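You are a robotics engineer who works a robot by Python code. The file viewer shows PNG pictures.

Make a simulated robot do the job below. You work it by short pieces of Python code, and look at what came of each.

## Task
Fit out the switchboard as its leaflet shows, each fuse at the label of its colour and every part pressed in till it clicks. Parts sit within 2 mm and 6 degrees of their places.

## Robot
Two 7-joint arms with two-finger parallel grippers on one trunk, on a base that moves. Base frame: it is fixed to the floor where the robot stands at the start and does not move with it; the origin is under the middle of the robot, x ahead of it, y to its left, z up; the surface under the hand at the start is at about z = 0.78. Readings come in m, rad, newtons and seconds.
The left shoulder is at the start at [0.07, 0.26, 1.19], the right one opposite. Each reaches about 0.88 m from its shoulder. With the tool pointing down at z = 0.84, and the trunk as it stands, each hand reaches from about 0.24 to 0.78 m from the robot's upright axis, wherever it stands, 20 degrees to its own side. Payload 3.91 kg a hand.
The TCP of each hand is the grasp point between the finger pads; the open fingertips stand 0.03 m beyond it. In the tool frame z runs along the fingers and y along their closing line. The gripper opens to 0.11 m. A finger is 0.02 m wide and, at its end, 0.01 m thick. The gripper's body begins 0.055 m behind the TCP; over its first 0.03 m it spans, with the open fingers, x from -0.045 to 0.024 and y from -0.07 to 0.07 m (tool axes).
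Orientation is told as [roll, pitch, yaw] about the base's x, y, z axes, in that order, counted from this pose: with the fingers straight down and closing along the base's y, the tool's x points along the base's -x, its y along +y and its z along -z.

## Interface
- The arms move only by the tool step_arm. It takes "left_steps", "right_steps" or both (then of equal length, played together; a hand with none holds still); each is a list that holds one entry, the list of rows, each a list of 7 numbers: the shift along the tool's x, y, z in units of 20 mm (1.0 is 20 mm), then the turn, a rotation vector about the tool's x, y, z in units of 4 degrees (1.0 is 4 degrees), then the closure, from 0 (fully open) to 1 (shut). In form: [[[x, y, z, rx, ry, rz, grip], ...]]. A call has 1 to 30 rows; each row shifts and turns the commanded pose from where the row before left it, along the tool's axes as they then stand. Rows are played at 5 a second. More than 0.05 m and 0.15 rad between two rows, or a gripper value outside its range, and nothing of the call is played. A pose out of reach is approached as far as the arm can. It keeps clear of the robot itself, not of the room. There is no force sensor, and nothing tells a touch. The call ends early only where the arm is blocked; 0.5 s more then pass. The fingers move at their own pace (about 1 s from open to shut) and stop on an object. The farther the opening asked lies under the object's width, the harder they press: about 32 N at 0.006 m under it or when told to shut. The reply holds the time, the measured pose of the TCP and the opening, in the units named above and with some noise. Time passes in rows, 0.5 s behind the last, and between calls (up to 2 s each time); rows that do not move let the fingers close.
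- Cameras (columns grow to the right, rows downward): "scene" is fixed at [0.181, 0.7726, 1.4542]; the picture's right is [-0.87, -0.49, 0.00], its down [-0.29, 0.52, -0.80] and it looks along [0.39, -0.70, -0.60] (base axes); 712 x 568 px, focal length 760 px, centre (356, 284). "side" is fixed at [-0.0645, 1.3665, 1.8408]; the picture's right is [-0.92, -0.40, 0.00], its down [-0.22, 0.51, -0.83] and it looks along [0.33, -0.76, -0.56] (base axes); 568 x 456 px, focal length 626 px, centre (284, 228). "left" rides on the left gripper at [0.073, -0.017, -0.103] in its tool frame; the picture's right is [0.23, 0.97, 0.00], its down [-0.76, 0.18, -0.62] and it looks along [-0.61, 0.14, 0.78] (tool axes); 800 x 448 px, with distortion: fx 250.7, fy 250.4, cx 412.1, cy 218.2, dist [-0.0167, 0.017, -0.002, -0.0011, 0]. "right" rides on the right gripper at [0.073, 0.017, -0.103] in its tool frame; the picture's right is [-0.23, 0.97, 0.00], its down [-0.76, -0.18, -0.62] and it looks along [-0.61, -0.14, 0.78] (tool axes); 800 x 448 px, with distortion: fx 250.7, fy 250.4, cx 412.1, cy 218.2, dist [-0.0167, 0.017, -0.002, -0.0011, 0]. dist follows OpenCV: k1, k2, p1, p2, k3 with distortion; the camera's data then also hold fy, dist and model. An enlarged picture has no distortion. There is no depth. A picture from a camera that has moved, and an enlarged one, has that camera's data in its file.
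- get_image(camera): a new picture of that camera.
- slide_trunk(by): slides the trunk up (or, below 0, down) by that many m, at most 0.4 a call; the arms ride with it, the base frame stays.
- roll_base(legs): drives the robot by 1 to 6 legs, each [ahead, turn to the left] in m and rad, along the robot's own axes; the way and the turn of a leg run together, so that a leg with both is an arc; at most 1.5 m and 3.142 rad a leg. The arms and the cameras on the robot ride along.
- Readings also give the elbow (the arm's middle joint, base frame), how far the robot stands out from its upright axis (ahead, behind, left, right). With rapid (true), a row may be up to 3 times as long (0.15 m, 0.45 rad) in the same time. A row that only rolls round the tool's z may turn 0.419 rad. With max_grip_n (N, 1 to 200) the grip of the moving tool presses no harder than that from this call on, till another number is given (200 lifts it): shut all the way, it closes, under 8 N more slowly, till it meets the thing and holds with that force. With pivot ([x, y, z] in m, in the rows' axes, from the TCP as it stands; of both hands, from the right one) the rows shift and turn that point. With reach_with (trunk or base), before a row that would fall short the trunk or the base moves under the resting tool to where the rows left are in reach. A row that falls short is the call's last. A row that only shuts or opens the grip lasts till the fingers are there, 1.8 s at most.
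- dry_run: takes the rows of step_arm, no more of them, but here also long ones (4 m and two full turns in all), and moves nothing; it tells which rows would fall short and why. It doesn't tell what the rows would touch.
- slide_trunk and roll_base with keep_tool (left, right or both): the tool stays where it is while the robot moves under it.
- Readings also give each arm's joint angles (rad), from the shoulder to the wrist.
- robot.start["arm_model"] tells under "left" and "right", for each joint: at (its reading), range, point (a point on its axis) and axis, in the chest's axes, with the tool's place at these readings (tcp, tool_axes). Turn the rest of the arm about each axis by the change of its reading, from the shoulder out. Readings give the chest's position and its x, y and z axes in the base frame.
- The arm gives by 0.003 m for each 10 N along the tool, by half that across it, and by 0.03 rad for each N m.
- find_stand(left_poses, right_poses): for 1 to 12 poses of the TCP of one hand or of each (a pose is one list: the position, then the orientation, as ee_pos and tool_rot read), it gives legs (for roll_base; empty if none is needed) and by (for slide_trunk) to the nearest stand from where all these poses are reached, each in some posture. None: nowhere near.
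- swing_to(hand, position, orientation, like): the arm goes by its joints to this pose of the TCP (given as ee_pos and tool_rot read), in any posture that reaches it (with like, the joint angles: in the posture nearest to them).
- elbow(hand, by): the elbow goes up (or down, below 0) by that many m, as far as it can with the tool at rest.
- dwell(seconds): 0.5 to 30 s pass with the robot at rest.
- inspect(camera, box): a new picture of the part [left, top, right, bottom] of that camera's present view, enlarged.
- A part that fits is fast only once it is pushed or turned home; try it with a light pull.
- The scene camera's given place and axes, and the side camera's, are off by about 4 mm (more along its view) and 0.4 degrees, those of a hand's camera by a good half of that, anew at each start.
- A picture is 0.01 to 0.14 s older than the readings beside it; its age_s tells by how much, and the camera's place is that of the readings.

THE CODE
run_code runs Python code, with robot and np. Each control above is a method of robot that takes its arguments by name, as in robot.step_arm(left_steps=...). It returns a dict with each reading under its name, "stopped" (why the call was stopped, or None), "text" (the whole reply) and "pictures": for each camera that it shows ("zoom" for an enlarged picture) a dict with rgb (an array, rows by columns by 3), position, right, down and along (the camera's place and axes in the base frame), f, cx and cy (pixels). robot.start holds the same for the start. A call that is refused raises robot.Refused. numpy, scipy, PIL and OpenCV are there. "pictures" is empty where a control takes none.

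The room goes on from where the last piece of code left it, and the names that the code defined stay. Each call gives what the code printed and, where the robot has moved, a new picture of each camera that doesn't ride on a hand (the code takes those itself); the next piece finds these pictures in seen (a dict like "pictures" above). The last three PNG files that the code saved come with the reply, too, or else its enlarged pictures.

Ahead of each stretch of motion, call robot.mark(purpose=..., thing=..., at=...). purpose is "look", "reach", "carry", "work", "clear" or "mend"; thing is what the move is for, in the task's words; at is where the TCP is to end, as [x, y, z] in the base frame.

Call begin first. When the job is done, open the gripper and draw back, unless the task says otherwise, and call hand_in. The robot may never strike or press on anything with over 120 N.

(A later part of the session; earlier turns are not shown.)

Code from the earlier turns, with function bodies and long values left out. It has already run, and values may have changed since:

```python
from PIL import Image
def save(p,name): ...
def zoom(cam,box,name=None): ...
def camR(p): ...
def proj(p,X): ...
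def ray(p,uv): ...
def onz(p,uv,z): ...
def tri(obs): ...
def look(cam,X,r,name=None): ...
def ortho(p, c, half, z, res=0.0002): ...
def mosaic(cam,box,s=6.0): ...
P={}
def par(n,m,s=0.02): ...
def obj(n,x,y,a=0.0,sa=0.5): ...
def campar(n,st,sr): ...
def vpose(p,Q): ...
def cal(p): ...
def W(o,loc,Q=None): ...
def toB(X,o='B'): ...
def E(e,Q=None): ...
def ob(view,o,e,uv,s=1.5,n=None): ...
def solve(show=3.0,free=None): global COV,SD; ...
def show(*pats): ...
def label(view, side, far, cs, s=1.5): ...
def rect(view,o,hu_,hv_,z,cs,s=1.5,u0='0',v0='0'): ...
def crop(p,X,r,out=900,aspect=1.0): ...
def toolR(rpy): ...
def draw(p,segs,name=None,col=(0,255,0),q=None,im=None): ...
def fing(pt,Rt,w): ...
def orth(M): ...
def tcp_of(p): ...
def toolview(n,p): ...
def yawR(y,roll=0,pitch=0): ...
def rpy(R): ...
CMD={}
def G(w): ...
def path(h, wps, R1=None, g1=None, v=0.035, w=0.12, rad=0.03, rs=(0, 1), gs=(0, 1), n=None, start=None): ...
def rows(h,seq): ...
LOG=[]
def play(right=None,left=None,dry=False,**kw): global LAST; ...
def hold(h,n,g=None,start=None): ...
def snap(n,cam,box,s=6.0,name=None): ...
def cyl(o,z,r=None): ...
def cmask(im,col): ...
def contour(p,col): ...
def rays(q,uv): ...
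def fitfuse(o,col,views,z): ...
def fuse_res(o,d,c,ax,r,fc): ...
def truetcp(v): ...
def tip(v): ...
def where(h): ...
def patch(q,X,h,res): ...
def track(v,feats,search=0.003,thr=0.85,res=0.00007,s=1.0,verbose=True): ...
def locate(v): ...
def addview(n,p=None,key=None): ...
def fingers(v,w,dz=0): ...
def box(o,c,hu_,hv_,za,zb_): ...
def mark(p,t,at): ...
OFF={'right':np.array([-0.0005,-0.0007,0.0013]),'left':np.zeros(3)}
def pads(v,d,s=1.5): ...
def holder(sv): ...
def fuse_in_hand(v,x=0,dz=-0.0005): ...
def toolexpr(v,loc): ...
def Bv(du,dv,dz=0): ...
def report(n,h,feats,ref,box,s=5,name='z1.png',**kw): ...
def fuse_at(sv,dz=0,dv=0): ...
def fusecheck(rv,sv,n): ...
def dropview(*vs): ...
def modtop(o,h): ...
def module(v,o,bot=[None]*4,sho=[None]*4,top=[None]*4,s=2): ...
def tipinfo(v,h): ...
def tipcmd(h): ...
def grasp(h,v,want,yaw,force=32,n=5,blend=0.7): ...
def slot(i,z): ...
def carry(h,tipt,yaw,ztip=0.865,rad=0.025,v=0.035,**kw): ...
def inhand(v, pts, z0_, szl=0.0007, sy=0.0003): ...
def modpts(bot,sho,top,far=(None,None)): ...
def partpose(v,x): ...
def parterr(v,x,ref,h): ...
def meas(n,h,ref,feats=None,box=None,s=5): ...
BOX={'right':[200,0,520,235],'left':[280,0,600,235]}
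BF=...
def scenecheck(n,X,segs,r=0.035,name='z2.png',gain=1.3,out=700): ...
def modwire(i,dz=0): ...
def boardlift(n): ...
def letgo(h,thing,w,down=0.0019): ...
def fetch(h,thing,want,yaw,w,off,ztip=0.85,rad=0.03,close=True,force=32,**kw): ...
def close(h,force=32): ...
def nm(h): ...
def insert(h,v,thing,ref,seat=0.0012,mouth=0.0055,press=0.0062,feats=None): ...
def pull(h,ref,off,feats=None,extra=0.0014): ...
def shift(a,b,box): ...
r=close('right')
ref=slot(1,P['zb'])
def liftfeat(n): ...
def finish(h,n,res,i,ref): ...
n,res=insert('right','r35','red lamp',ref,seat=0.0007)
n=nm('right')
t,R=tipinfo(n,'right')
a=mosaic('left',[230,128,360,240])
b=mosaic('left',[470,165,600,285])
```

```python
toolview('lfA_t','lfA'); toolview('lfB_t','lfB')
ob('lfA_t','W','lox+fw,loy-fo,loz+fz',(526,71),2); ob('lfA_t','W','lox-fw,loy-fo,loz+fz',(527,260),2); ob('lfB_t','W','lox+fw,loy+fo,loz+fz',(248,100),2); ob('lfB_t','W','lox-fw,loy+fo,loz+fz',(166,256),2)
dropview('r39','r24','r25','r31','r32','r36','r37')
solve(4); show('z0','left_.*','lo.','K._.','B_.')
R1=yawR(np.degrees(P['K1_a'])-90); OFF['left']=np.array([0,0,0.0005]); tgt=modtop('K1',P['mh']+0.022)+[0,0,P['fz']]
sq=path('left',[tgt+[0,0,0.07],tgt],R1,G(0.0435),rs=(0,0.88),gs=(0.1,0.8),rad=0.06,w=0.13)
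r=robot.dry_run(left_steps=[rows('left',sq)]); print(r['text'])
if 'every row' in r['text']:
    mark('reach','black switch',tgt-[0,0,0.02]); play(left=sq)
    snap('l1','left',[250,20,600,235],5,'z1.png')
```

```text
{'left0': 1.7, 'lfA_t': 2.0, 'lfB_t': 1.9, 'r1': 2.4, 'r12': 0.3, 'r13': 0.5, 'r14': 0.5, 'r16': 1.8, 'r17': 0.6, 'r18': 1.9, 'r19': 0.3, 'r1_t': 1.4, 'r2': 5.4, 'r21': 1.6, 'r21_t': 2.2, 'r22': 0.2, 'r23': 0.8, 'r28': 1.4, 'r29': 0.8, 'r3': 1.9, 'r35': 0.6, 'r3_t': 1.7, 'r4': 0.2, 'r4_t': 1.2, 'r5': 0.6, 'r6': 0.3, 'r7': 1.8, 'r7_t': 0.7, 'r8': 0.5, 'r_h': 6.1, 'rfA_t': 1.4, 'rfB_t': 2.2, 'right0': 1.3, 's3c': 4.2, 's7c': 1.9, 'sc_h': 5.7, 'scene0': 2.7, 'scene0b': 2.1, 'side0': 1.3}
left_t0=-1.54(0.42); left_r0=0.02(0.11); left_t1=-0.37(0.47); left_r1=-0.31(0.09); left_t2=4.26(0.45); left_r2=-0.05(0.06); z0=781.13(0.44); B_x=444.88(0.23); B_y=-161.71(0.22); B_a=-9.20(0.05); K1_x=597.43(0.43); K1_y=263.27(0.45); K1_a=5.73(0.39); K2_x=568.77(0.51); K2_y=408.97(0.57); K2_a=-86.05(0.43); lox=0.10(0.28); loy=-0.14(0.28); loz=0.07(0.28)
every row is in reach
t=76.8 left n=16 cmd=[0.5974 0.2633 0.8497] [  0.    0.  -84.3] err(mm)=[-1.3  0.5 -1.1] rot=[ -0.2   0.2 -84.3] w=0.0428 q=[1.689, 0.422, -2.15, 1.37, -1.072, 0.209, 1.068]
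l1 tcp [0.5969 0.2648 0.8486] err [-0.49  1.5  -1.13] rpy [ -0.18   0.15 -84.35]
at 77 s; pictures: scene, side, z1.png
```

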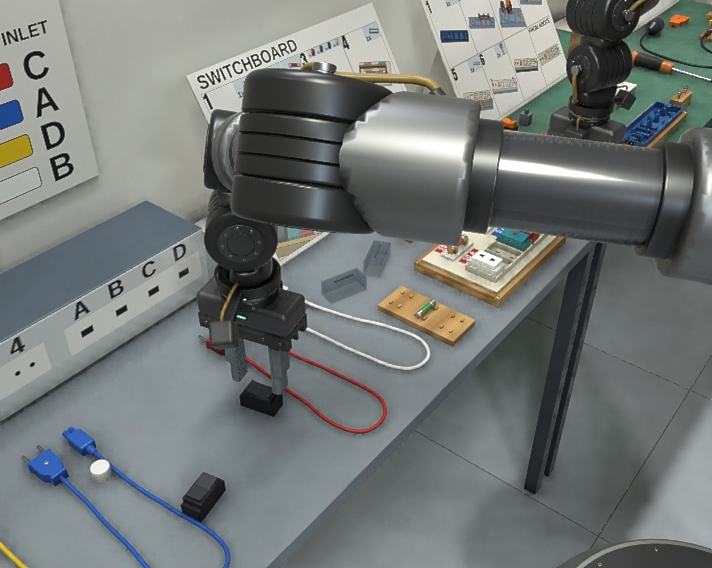

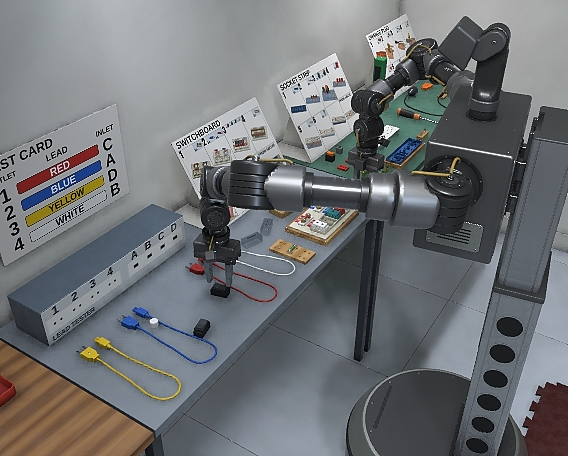

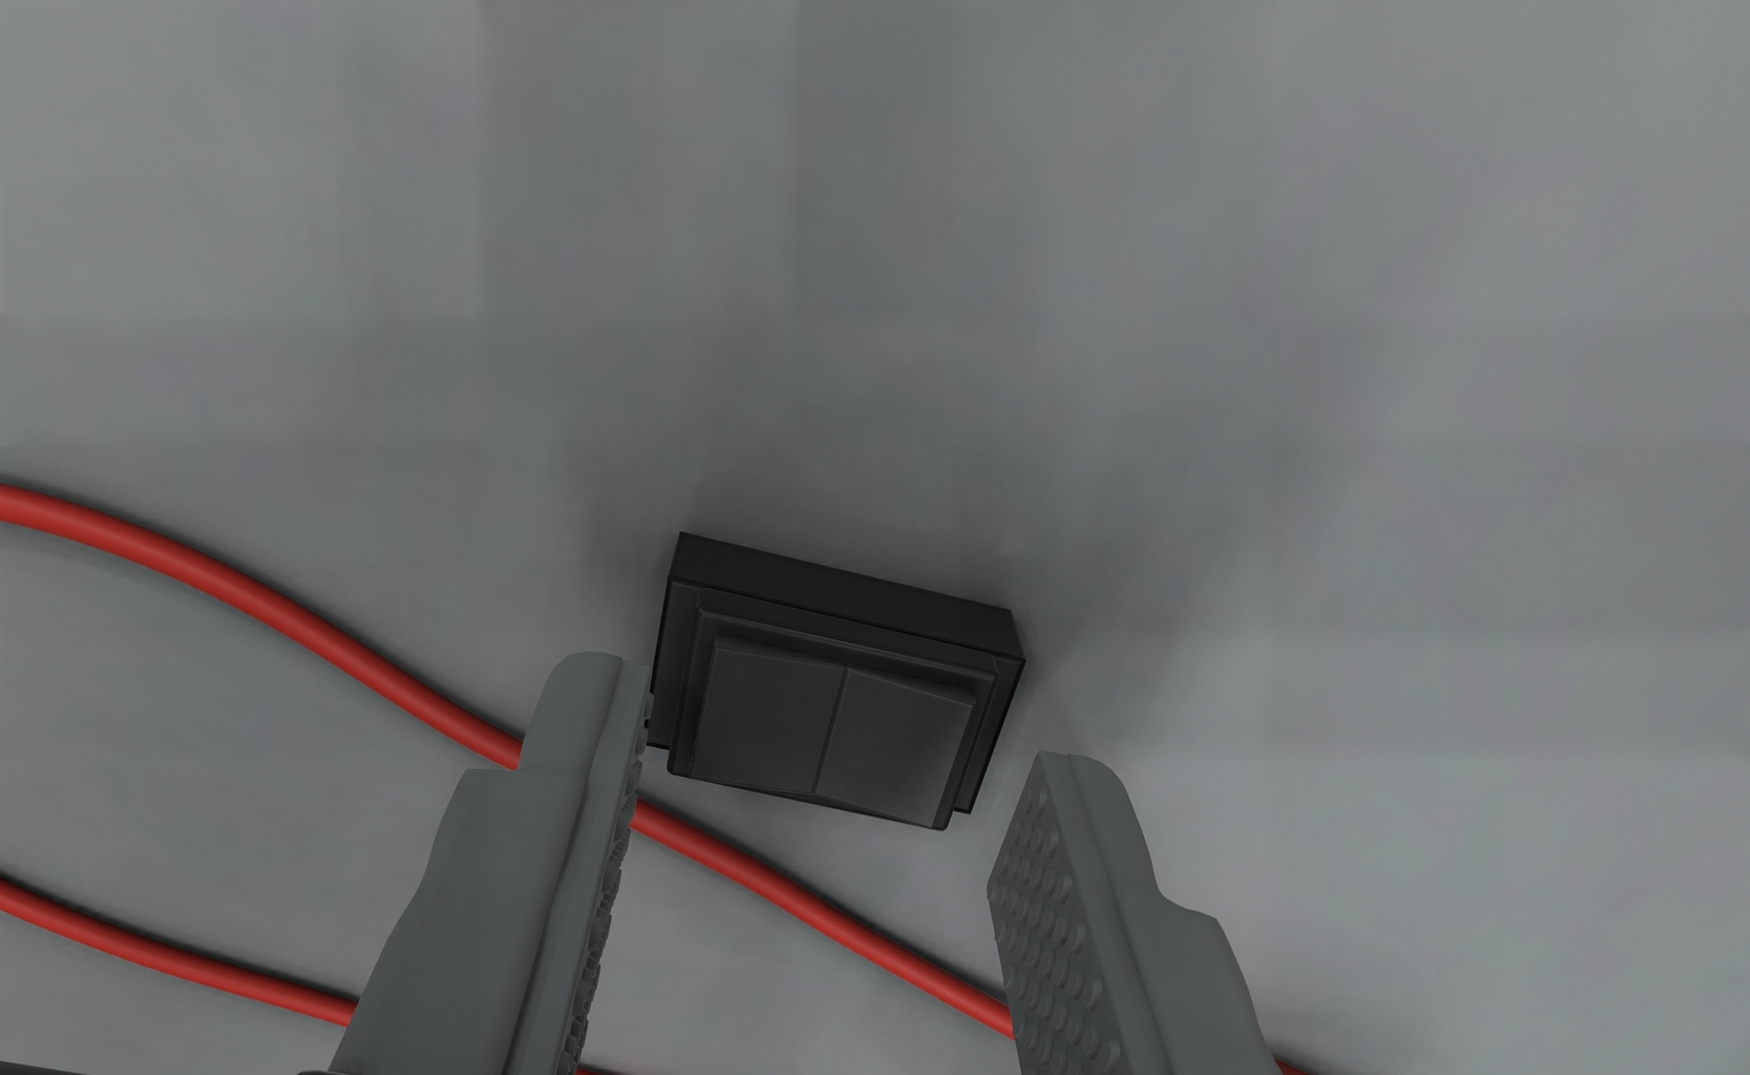

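```python
v='l1'
module(v,'K1',[(1011,610),None,None,(681,532)],[(1026,659),(971,814),None,(668,577)],[(999,675),(946,831),(666,772),(699,607)])
toolview('l1_t',v); par('wl1',0.0214,0.0001)
ob('l1_t','W','lox+fw,loy-wl1+0.055-fo,loz+fz',(651,663),2.5); ob('l1_t','W','lox+fw,loy+wl1-0.055+fo,loz+fz',(1039,750),2); ob('l1_t','W','lox-fw,loy+wl1-0.055+fo,loz+fz',(986,886),2)
solve(4); show('z0','left_.*','lo.','K._.','l1_t.'); t,R=tipinfo(v,'left'); print('shoulder centre in tool',1000*(modtop('K1',P['mh'])-t)@R)
snap('sl1','scene',[205,340,320,430],6); c=crop('sl1',t-[0,0,0.008],0.035,800,1.3); addview('sl1c',c,'sl1')
draw(c,fingers('l1',0.0428)+box('K1',(0,0),P['mu'],P['mv'],P['z0'],P['z0']+P['mh']),'z1.png',im=np.clip(c['rgb']*1.5,0,255).astype(np.uint8));
```

```text
{'l1': 1.3, 'l1_t': 1.9, 'left0': 1.7, 'lfA_t': 1.7, 'lfB_t': 2.1, 'r1': 2.4, 'r12': 0.3, 'r13': 0.5, 'r14': 0.5, 'r16': 1.8, 'r17': 0.6, 'r18': 1.9, 'r19': 0.3, 'r1_t': 1.3, 'r2': 5.3, 'r21': 1.6, 'r21_t': 2.3, 'r22': 0.1, 'r23': 0.8, 'r28': 1.4, 'r29': 0.8, 'r3': 1.9, 'r35': 0.6, 'r3_t': 1.7, 'r4': 0.2, 'r4_t': 1.2, 'r5': 0.6, 'r6': 0.3, 'r7': 1.8, 'r7_t': 0.8, 'r8': 0.5, 'r_h': 6.1, 'rfA_t': 1.3, 'rfB_t': 2.1, 'right0': 1.3, 's3c': 4.2, 's7c': 2.0, 'sc_h': 5.7, 'scene0': 2.7, 'scene0b': 2.1, 'side0': 1.3}
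left_t0=-1.55(0.40); left_r0=0.05(0.10); left_t1=0.02(0.44); left_r1=-0.28(0.09); left_t2=4.32(0.44); left_r2=-0.05(0.06); z0=780.95(0.43); K1_x=597.29(0.36); K1_y=263.83(0.37); K1_a=5.55(0.21); K2_x=568.58(0.46); K2_y=409.60(0.50); K2_a=-86.03(0.43); lox=-0.09(0.27); loy=-0.03(0.26); loz=-0.04(0.27); l1_t0=0.39(0.40); l1_t1=-0.91(0.42); l1_t2=0.38(0.47)
tip [0.5972 0.2638 0.819 ] [ -0.18   0.15 -84.35] tip-cmd [-0.22  0.56 -0.71]
shoulder centre in tool [-0.0692  0.1449 21.4335]
at 77 s; pictures: z1.png
```

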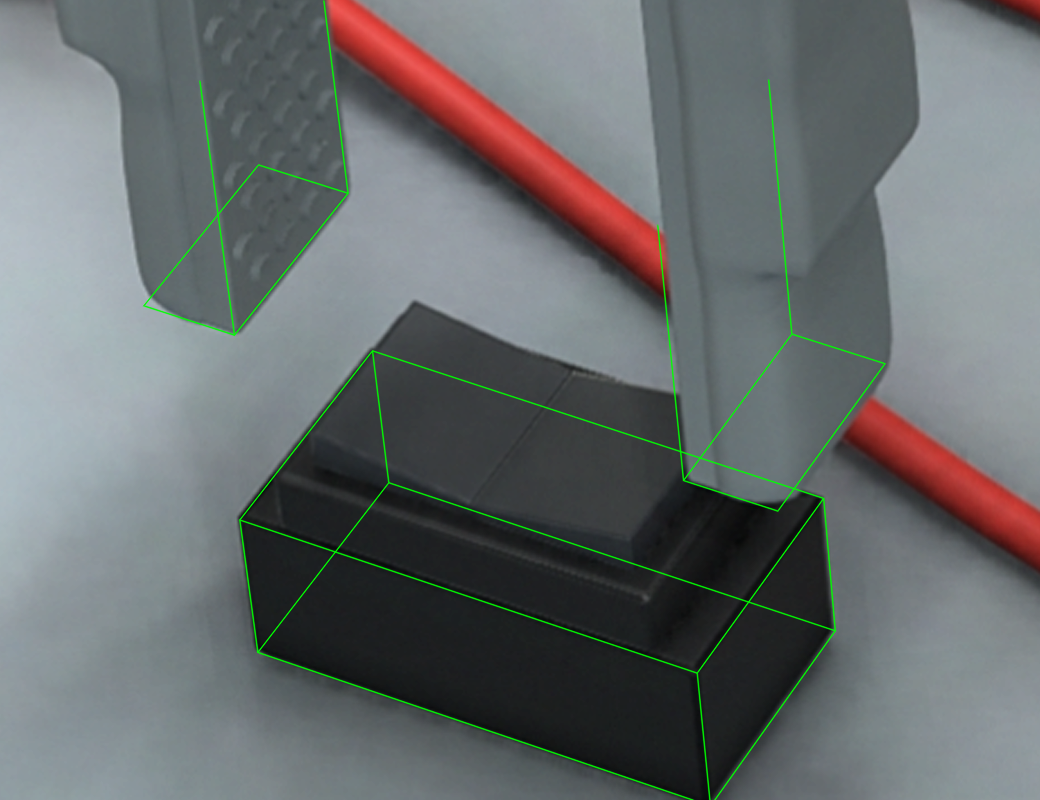

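```python
OFF['left']=np.array([-0.0002,0.0004,-0.0002])
r=grasp('left','l1',modtop('K1',P['mh']+0.0021),np.degrees(P['K1_a'])-90,n=4)
assert 0.035<r['left_grip_width']<0.040
ref=slot(3,P['zb']); h='left'; c=CMD[h]['p']; R1=yawR(np.degrees(P['B_a'])-90); tgt=slot(3,P['zt']+0.004+0.0186)-OFF[h]+[0,0,P['fz']]; z=0.864+P['fz']
sq=path(h,[[c[0],c[1],z],[tgt[0],tgt[1],z],tgt],R1,rad=0.025,v=0.04,rs=(0.12,0.88))
r=robot.dry_run(left_steps=[rows('left',sq)]); print(r['text'])
if 'every row' in r['text']:
    mark('carry','black switch',ref+[0,0,0.048]); play(left=sq)
    n=nm(h); snap(n,h,[300,0,620,235],5,'z1.png'); track(n,BF); locate(n); tipinfo(n,h)
```

```text
t=78.3 left n=6 cmd=[0.5975 0.2633 0.8302] [  0.    0.  -84.4] err(mm)=[ 0.2 -1.1 -0.6] rot=[ -0.2   0.2 -84.3] w=0.0369 q=[1.651, 0.412, -2.154, 1.34, -1.049, 0.194, 1.058]
every row is in reach
t=82.0 left n=16 cmd=[ 0.4471 -0.149   0.8627] [  0.    0.  -99.2] err(mm)=[-0.8  0.8 -0.4] rot=[  0.2  -0.3 -99.2] w=0.0369 q=[1.482, -0.41, -1.693, 1.093, -1.452, -0.035, 1.346]
l40 tcp [ 0.4458 -0.1475  0.8617] err [-1.35  1.48 -1.05] rpy [  0.09  -0.06 -99.18]
l40 tracked 9 of 31 shift [-0.93  0.75  0.  ] sd [0.31 0.34 0.  ]
l40 pose fix [ 0.18 -0.18  1.78 -0.28 -0.34  1.4 ] rms 0.58
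tip [ 0.446  -0.1478  0.8336] [  0.12  -0.07 -99.1 ] tip-cmd [-1.16  1.17  0.77]
at 82 s; pictures: scene, side, z1.png
```

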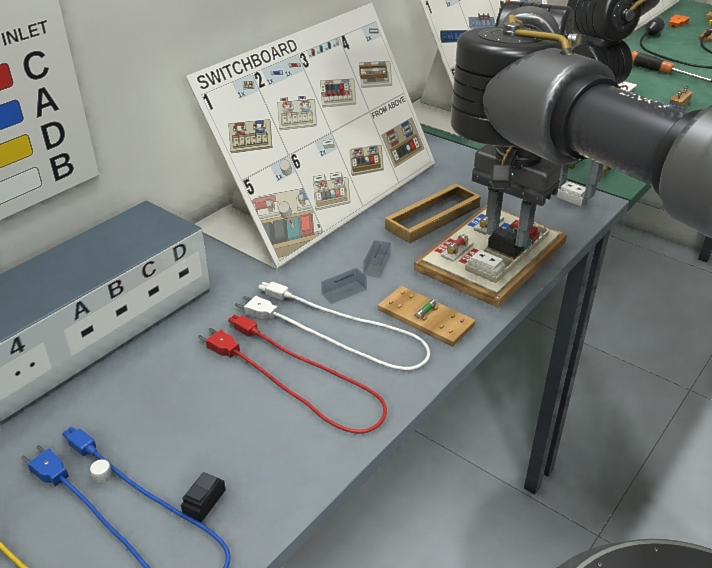

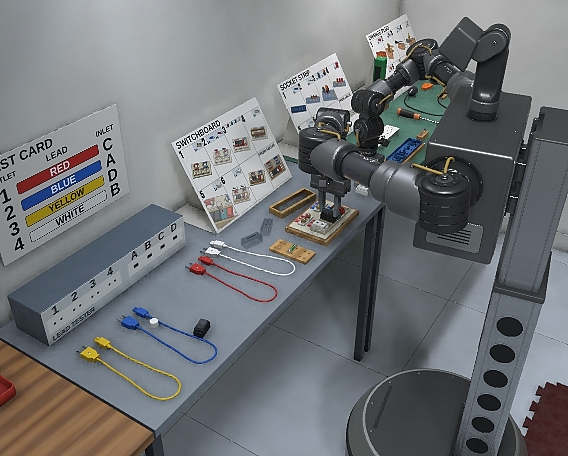

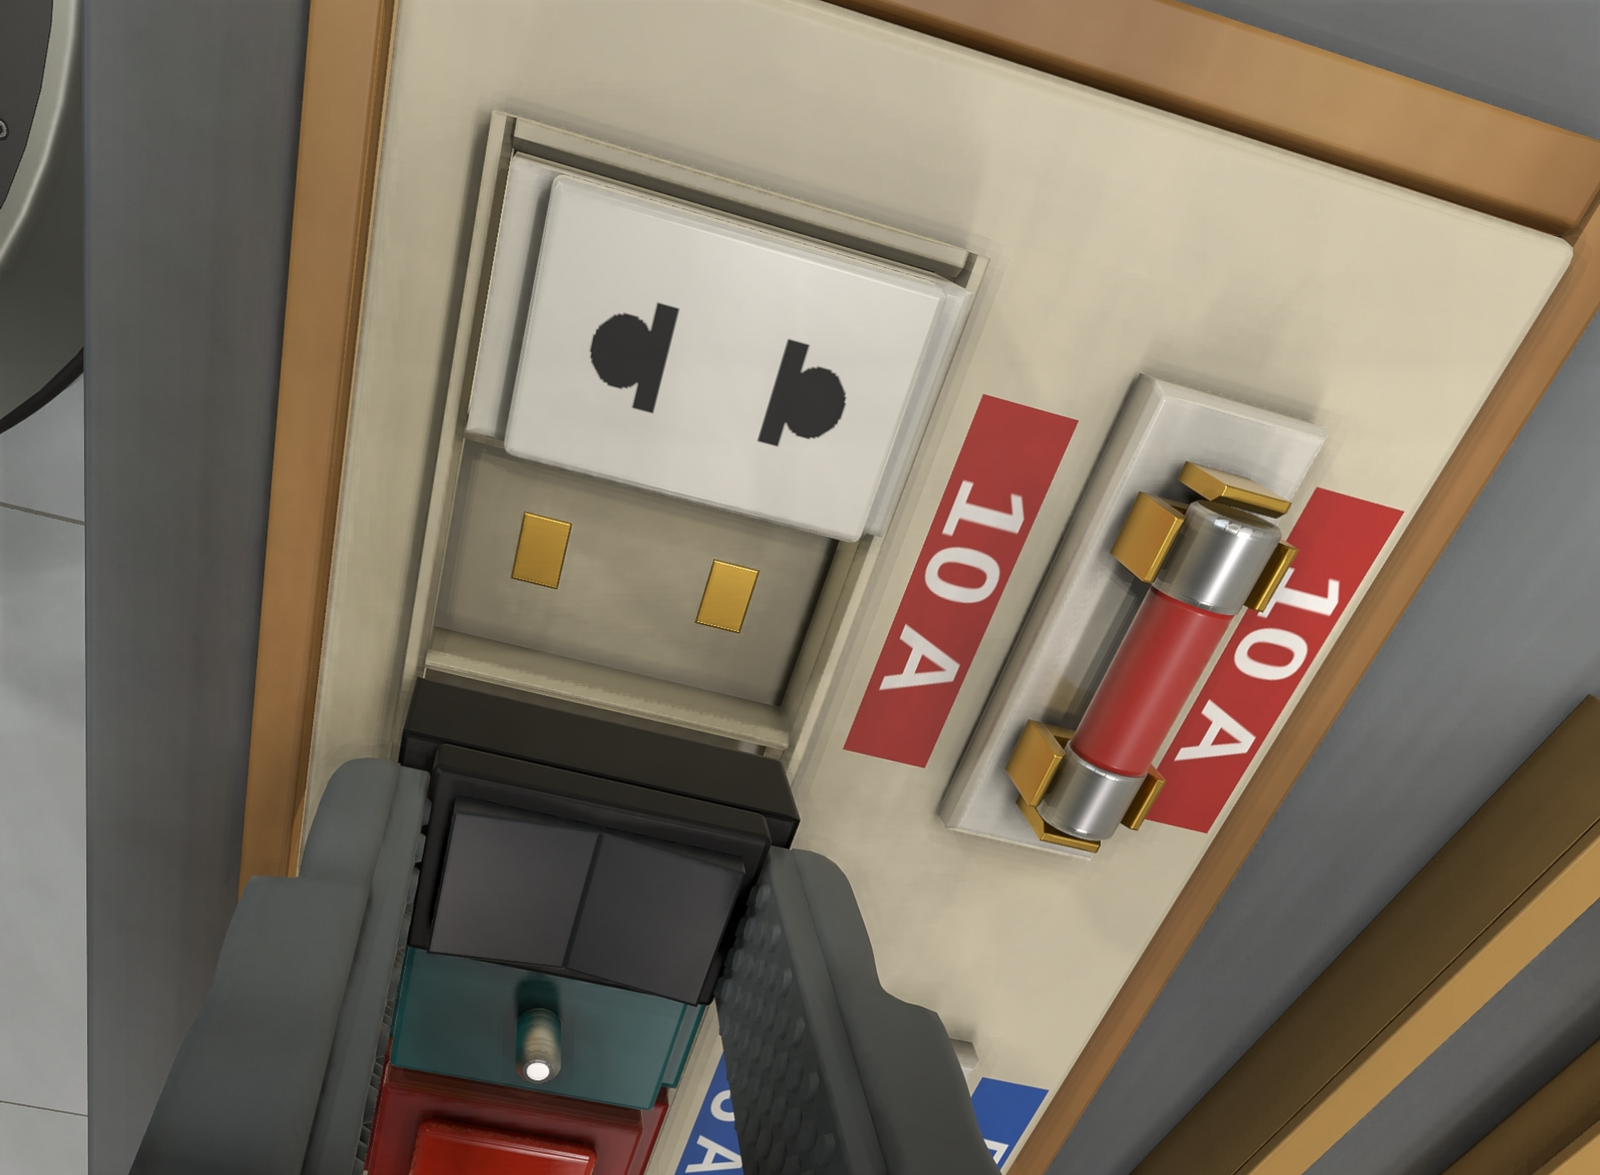

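```python
v='l40'
label(v,1,-1,[(1078,421),(925,768),(843,749),(983,394)]); label(v,1,1,[(1404,511),(1208,833),None,(1317,487)]); label(v,-1,1,[(1049,1089),None,None,(985,1078)])
pads(v,{4:[(727,596),(541,550)]}); rect(v,'B','tu','tv','zt',[(991,258),None,None,(493,111)],2)
for k in('s5u','s5v','s5z','d2u','d2v','d2z'): par(k,0.,0.002)
rect(v,'B','mu','mv','zb+s5z+mh',[(972,292),(882,535),(467,430),(513,153)],2,'s5u','2.5*pit+s5v'); rect(v,'B','mu2','mv2','zb+s5z+mh2',[(944,294),(859,544),(503,450),(555,176)],3,'s5u','2.5*pit+s5v')
ob(v,'B','d2u,-0.5*pit+d2v,zb+d2z+sph',(538,1070),1.5); ob('r35','B','d2u,-0.5*pit+d2v,zb+d2z+sph',(1098,1066),1.5)
solve(4); show('z.','left_.*','lo.','s5.','d2.','l40_t.','sph'); tipinfo(v,'left')
IH=inhand(v,modpts([(418,676),(781,762)],[(402,731),(799,822)],[(434,767),(771,846)],[None,(712,1005)]),P['fz']+0.0187)
parterr(v,IH,ref,'left')
save(mosaic('scene',[185,0,440,270],4),'z1.png')
```

```text
{'l1': 1.3, 'l1_t': 1.9, 'l40': 2.1, 'left0': 1.7, 'lfA_t': 1.8, 'lfB_t': 2.2, 'r1': 2.4, 'r12': 0.3, 'r13': 0.5, 'r14': 0.5, 'r16': 1.8, 'r17': 0.5, 'r18': 1.8, 'r19': 0.2, 'r1_t': 1.3, 'r2': 5.0, 'r21': 1.6, 'r21_t': 2.2, 'r22': 0.1, 'r23': 0.8, 'r28': 1.4, 'r29': 0.9, 'r3': 1.9, 'r35': 0.7, 'r3_t': 1.7, 'r4': 0.2, 'r4_t': 1.3, 'r5': 0.6, 'r6': 0.3, 'r7': 1.8, 'r7_t': 0.9, 'r8': 0.5, 'r_h': 6.0, 'rfA_t': 1.4, 'rfB_t': 2.2, 'right0': 1.3, 's3c': 4.2, 's7c': 2.1, 'sc_h': 5.7, 'scene0': 2.7, 'scene0b': 2.2, 'side0': 1.4}
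left_t0=-1.77(0.36); left_r0=0.04(0.09); left_t1=0.13(0.40); left_r1=-0.20(0.08); left_t2=4.12(0.41); left_r2=-0.07(0.06); z0=780.78(0.42); zb=800.18(0.41); zs=796.22(0.45); zt=809.90(0.45); sph=33.62(0.38); lox=-0.13(0.25); loy=-0.01(0.25); loz=-0.18(0.27); zk=800.39(0.42); zd=809.76(0.45); l40_t0=0.21(0.30); l40_t1=-0.35(0.31); l40_t2=1.00(0.36); s5u=0.02(0.14); s5v=0.14(0.12); s5z=1.38(0.58); d2u=-0.08(0.16); d2v=0.17(0.20); d2z=1.05(0.45)
tip [ 0.446  -0.148   0.8329] [  0.11  -0.06 -99.12] tip-cmd [-1.12  0.97  0.13]
in hand: xyz [ 1.01  0.04 48.64] rot deg [-0.36 -0.01  0.24] rms px 1.5
part-place (u,v,z mm) [-0.93  1.41 13.87] rpy [ 0.48 -0.07 -0.16]
at 82 s; pictures: z1.png
```

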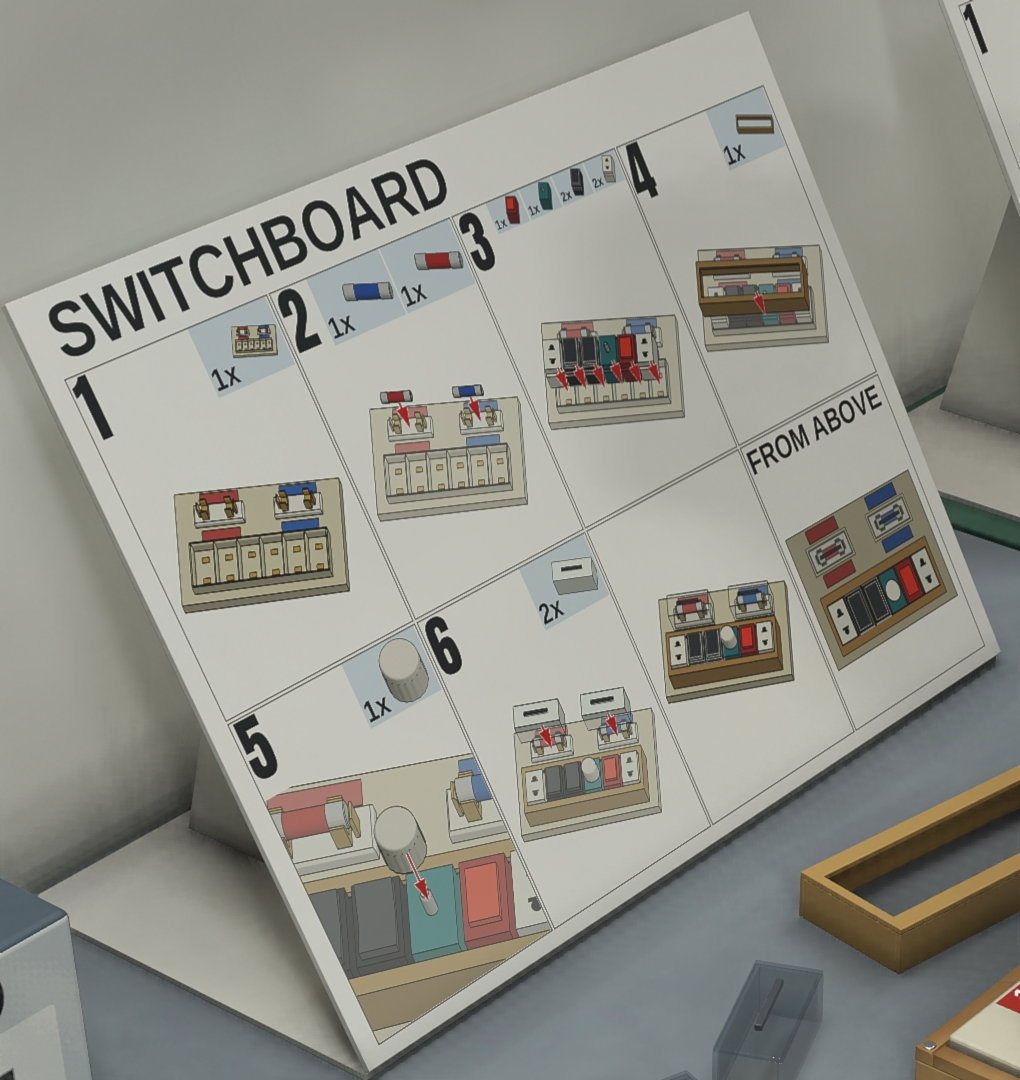

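```python
BOX['left']=[300,0,620,235]
BFL=[('B',f'hu+({f})*lo+({a})*lh,({s})*hv+({b})*lw,zb','l40',0.0025) for s,f,a,b in[(1,-1,1,1),(1,-1,-1,1),(1,-1,1,-1),(1,-1,-1,-1),(1,1,1,1),(1,1,-1,1),(1,1,1,-1),(-1,1,1,1),(-1,1,-1,1)]]+[('B',f'({a})*ku,1.5*pit,zk','l40',0.0045) for a in(1,-1)]+[('B',f'hu-lo,hv+({dv}),zb','l40',0.005) for dv in(-0.008,0.008)]+[('B',f'({a})*0.007,2.5*pit,zb+s5z+mh2','l40',0.006) for a in(1,-1)]+[('B',f'({a})*(tu-0.001),tv-0.001,zt','l40',0.0025) for a in(1,-1)]
_meas=meas
def meas(n,h,ref,feats=None,box=None,s=5): return _meas(n,h,ref,feats or (BFL if h=='left' else BF),box,s)
n,res=insert('left','l40','black switch',ref,seat=0.0009)
finish('left',n,res,3,ref)
```

```text
part-place (u,v,z mm) [-0.93  1.41 13.87] rpy [ 0.48 -0.07 -0.16]
t=82.9 left n=4 cmd=[ 0.4477 -0.1503  0.8544] [  0.    0.  -99.2] err(mm)=[-0.9  0.5  2.2] rot=[  0.2  -0.4 -99.2] w=0.0369 q=[1.456, -0.41, -1.674, 1.073, -1.463, -0.068, 1.326]
l41 tcp [ 0.4464 -0.1487  0.8563] err [-1.38  1.61  1.96] rpy [  0.26  -0.36 -99.06]
l41 tracked 17 of 17 shift [-0.39  0.33  0.  ] sd [0.09 0.05 0.  ]
l41 pose fix [ 0.35 -0.3   0.08  0.7   0.23 -1.29] rms 0.26
  tip-cmd [-0.96  1.    2.23]
part-place (u,v,z mm) [0.06 0.18 7.59] rpy [ 0.6  -0.33 -0.17]
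NOT IN THE MOUTH
panel rise (mm): [('hu-lo,hv+0.012,zb', -0.3), ('-tu,tv,zb+0.004', -0.3), ('tu,tv,zb+0.004', -0.3), ('-tu,-tv,zb+0.004', -0.3)]
at 83 s; pictures: scene, side, z1.png
```

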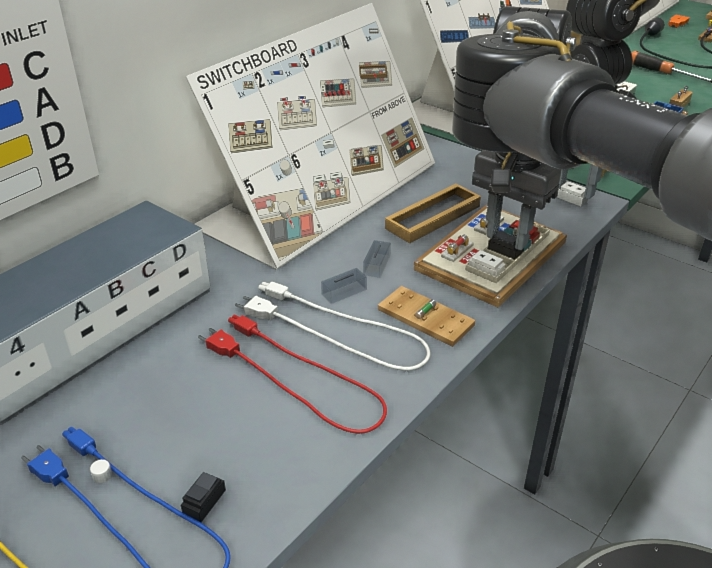

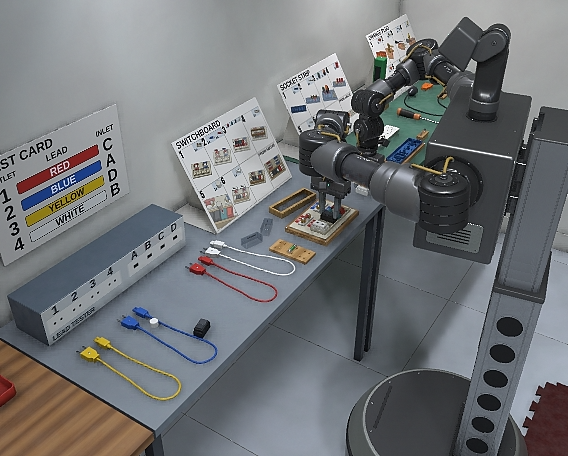

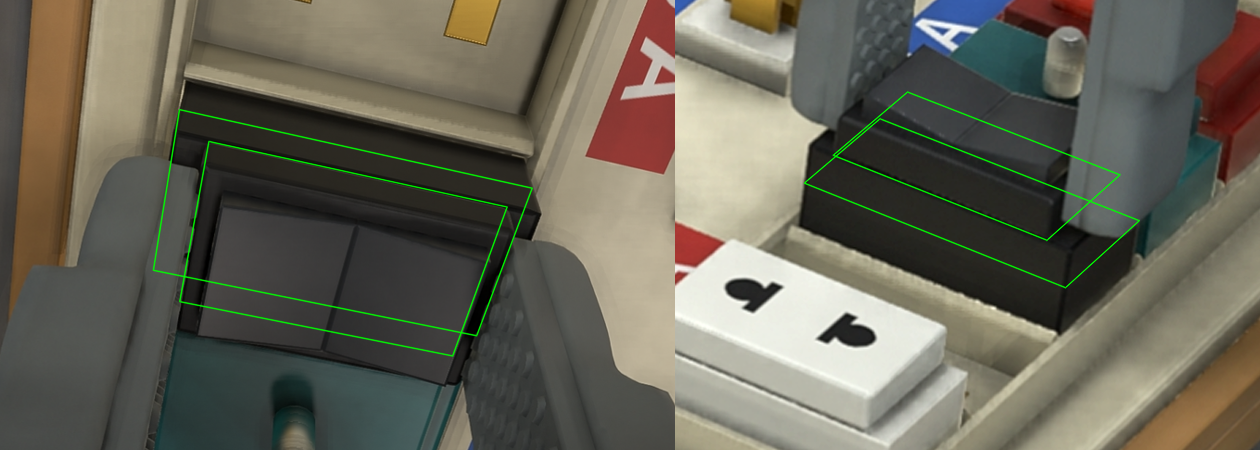

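```python
def press(h,ref,dz,feats=None,n_=5):
    c=CMD[h]['p']; play(**{h:path(h,[c-[0,0,dz]],n=n_)}); n=nm(h); e,off=meas(n,h,ref,feats); return n,(e,off)
n,res=press('left',ref,0.00759-0.0009+0.0052)
finish('left',n,res,3,ref)
```

```text
t=83.8 left n=5 cmd=[ 0.4477 -0.1503  0.8425] [  0.    0.  -99.2] err(mm)=[-2.2  1.1  6.2] rot=[  0.3  -0.4 -99.2] w=0.0369 q=[1.443, -0.414, -1.684, 1.063, -1.454, -0.075, 1.321]
l42 tcp [ 0.4458 -0.1487  0.8494] err [-1.91  1.55  6.89] rpy [  0.32  -0.22 -99.04]
l42 tracked 17 of 17 shift [-1.04  0.62  0.  ] sd [0.11 0.17 0.  ]
l42 pose fix [ 0.81 -0.36  0.57  0.01  0.16 -1.83] rms 0.2
  tip-cmd [-0.99  0.93  7.64]
part-place (u,v,z mm) [0.06 0.14 1.12] rpy [ 0.67 -0.23 -0.18]
panel rise (mm): [('hu-lo,hv+0.012,zb', -0.3), ('-tu,tv,zb+0.004', -0.4), ('tu,tv,zb+0.004', -0.3), ('-tu,-tv,zb+0.004', -0.4)]
t=84.9 left n=3 cmd=[ 0.4477 -0.1503  0.8515] [  0.    0.  -99.2] err(mm)=[-2.6  1.   3.5] rot=[ -0.1  -0.2 -99.2] w=0.0369 q=[1.487, -0.412, -1.726, 1.096, -1.422, -0.012, 1.354]
l43 tcp [ 0.4464 -0.1467  0.8554] err [-1.31  3.6   3.88] rpy [  0.04  -0.23 -99.12]
l43 tracked 5 of 17 shift [1.19 1.31 0.  ] sd [0.33 0.41 0.  ]
l43 pose fix [ 0.07 -2.18 -3.84 -0.05  0.32 -0.06] rms 0.74
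  tip-cmd [-1.28  1.18  0.22]
part-place (u,v,z mm) [-0.36  0.34  2.73] rpy [ 0.38 -0.24 -0.16]
panel rise (mm): [('tu,tv,zb+0.004', 2.9)]
at 85 s; pictures: scene, side, z1.png
```

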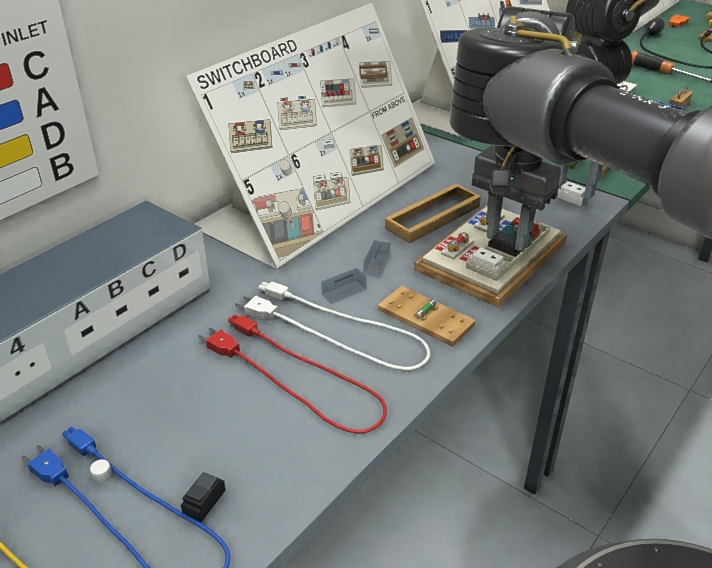

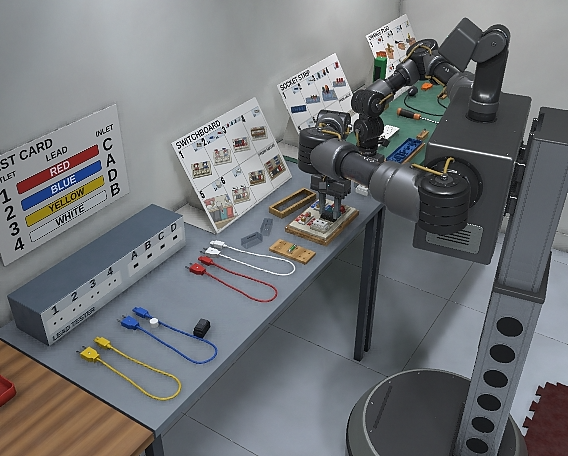

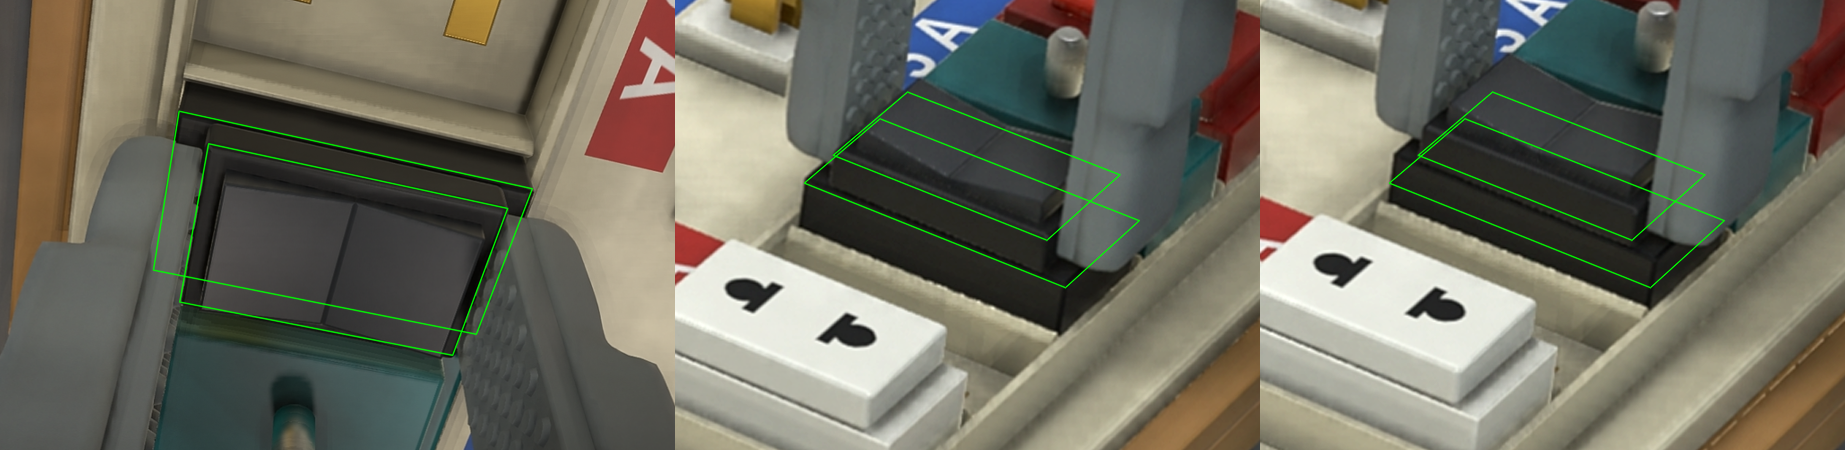

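```python
print([(h,r['chest position']) for h,c,r in LOG[-6:]])
c=CMD['left']['p']; play(left=path('left',[c-[0,0,0.0048]],n=3))
n=nm('left'); e,off=meas(n,'left',ref); scenecheck('s'+n,ref+[0,0,0.012],modwire(3),name='z1.png',out=450); boardlift('s'+n); print(LAST['chest position'])
```

```text
[('left', [0.0008, -0.0007, 1.193]), ('left', [0.0006, -0.0009, 1.193]), ('left', [-0.0015, 0.0004, 1.1912]), ('left', [-0.0011, 0.0007, 1.1913]), ('left', [-0.0012, 0.0008, 1.1913]), ('left', [0.0014, -0.0002, 1.1898])]
t=85.7 left n=3 cmd=[ 0.4477 -0.1503  0.8467] [  0.    0.  -99.2] err(mm)=[-1.7  0.8  4.2] rot=[  0.2  -0.5 -99.1] w=0.0369 q=[1.478, -0.412, -1.733, 1.093, -1.414, -0.021, 1.351]
l44 tcp [ 0.4453 -0.147   0.8507] err [-2.43  3.26  3.96] rpy [  0.21  -0.33 -99.18]
l44 tracked 17 of 17 shift [-1.29  1.88  0.  ] sd [0.15 0.11 0.  ]
l44 pose fix [ 1.43 -1.99 -0.43  0.34  0.31 -1.14] rms 0.19
  tip-cmd [-0.96  0.97  3.71]
part-place (u,v,z mm) [0.04 0.16 1.43] rpy [ 0.55 -0.32 -0.28]
panel rise (mm): [('hu-lo,hv+0.012,zb', 0.5), ('-tu,tv,zb+0.004', 0.7), ('tu,tv,zb+0.004', 0.7), ('-tu,-tv,zb+0.004', -0.2)]
[0.0015, -0.0003, 1.1898]
at 86 s; pictures: scene, side, z1.png
```

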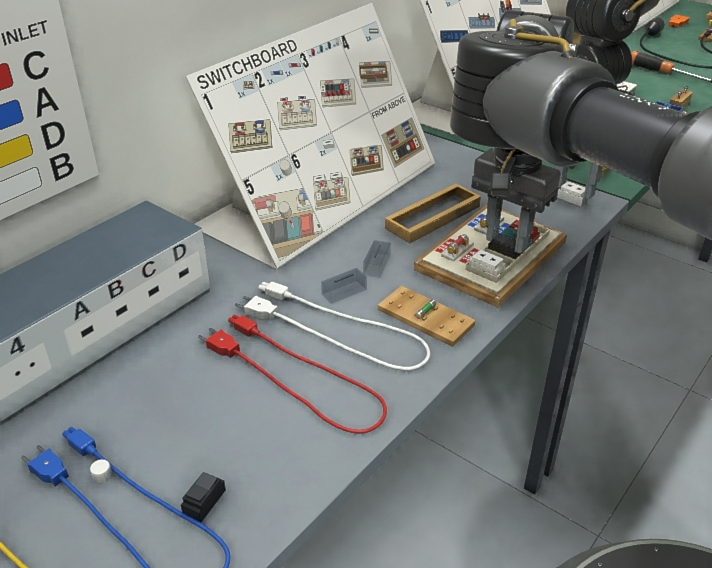

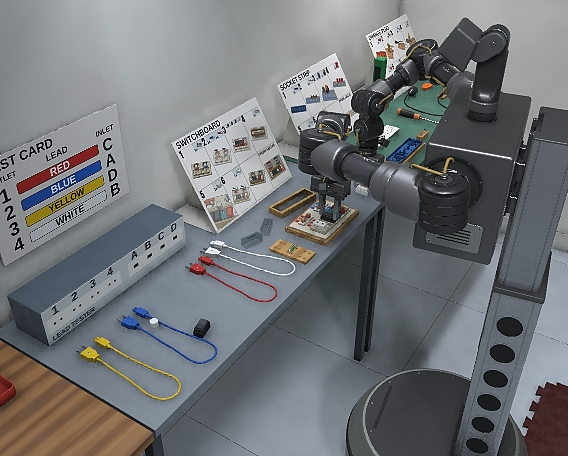

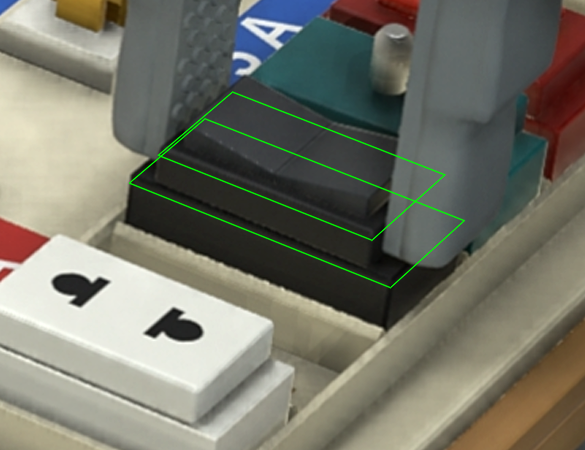

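```python
dropview('l41','l42','l44')
letgo('left','black switch',0.0435,down=0.0014)
fetch('left','second black switch',modtop('K2',P['mh']+0.017),np.degrees(P['K2_a'])+90,0.0435,(-0.0005,0.0007,0.002),ztip=0.864,v=0.042,w=0.14)
n=nm('left'); snap(n,'left',[270,40,600,240],5,'z1.png'); print(n); t,R=tipinfo(n,'left'); print('shoulder centre in tool',1000*(modtop('K2',P['mh'])-t)@R)
```

```text
t=86.9 left n=3 cmd=[ 0.4477 -0.1503  0.8453] [  0.    0.  -99.2] err(mm)=[-0.1  1.9  4.8] rot=[  0.2  -0.3 -99. ] w=0.0437 q=[1.478, -0.41, -1.733, 1.094, -1.414, -0.019, 1.353]
Traceback (most recent call last):
  File "code70", line 4, in <module>
    fetch('left','second black switch',modtop('K2',P['mh']+0.017),np.degrees(P['K2_a'])+90,0.0435,(-0.0005,0.0007,0.002),ztip=0.864,v=0.042,w=0.14)
    ~~~~~^^^^^^^^^^^^^^^^^^^^^^^^^^^^^^^^^^^^^^^^^^^^^^^^^^^^^^^^^^^^^^^^^^^^^^^^^^^^^^^^^^^^^^^^^^^^^^^^^^^^^^^^^^^^^^^^^^^^^^^^^^^^^^^^^^^^^^^^^^
TypeError: fetch() got multiple values for argument 'w'
at 87 s; pictures: scene, side
```

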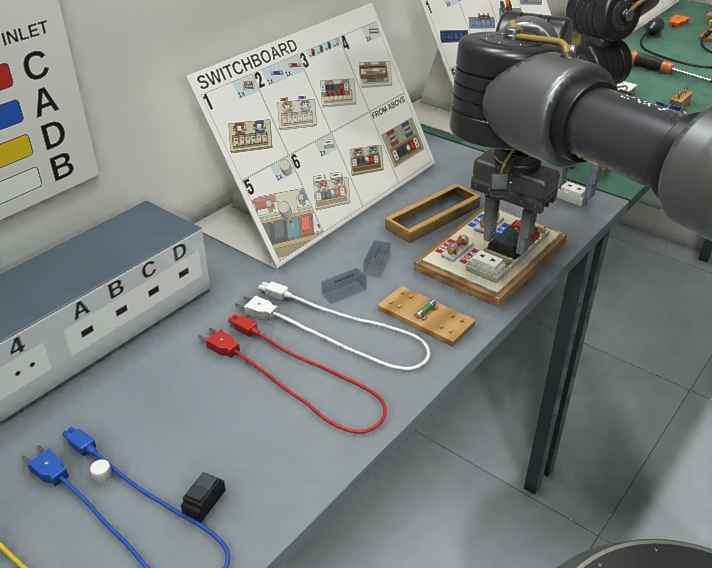

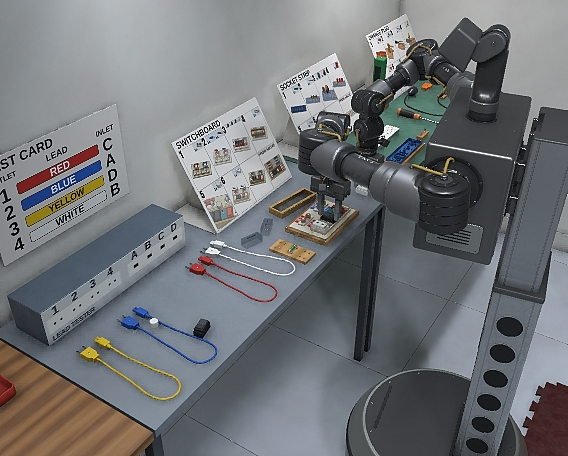

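```python
def fetch(h,thing,want,yaw,width,off,ztip=0.85,rad=0.03,dry=False,**kw):
    R1=yawR(yaw); pc=want-np.array(off)-R1[:,2]*P['fz']; c=CMD[h]['p']; z=ztip+P['fz']
    sq=path(h,[[c[0],c[1],z],[pc[0],pc[1],z],pc],R1,G(width),rad=rad,**({'rs':(0.1,0.85),'gs':(0.12,0.7)}|kw))
    r=robot.dry_run(**{h+'_steps':[rows(h,sq)]}); assert 'every row' in r['text'], r['text']
    if dry: return
    mark('reach',thing,pc); return play(**{h:sq})
fetch('left','second black switch',modtop('K2',P['mh']+0.017),np.degrees(P['K2_a'])+90,0.0435,(-0.0005,0.0007,0.002),ztip=0.862,v=0.042,w=0.14)
n=nm('left'); snap(n,'left',[270,40,600,240],5,'z1.png'); print(n); t,R=tipinfo(n,'left'); print('shoulder centre in tool',1000*(modtop('K2',P['mh'])-t)@R)
```

```text
t=91.5 left n=21 cmd=[0.5691 0.4091 0.8424] [0. 0. 4.] err(mm)=[-1.2  1.5  1.2] rot=[-0.3  0.2  4. ] w=0.0437 q=[1.634, 0.75, -2.026, 1.375, -1.171, 0.129, 2.278]
l45 tcp [0.5679 0.4111 0.8447] err [-1.14  2.03  2.26] rpy [-0.36  0.27  3.87]
l45
tip [0.5679 0.4109 0.8149] [-0.36  0.27  3.87] tip-cmd [-1.14  1.83  2.44]
shoulder centre in tool [-0.6462 -1.0644 17.449 ]
at 92 s; pictures: scene, side, z1.png
```

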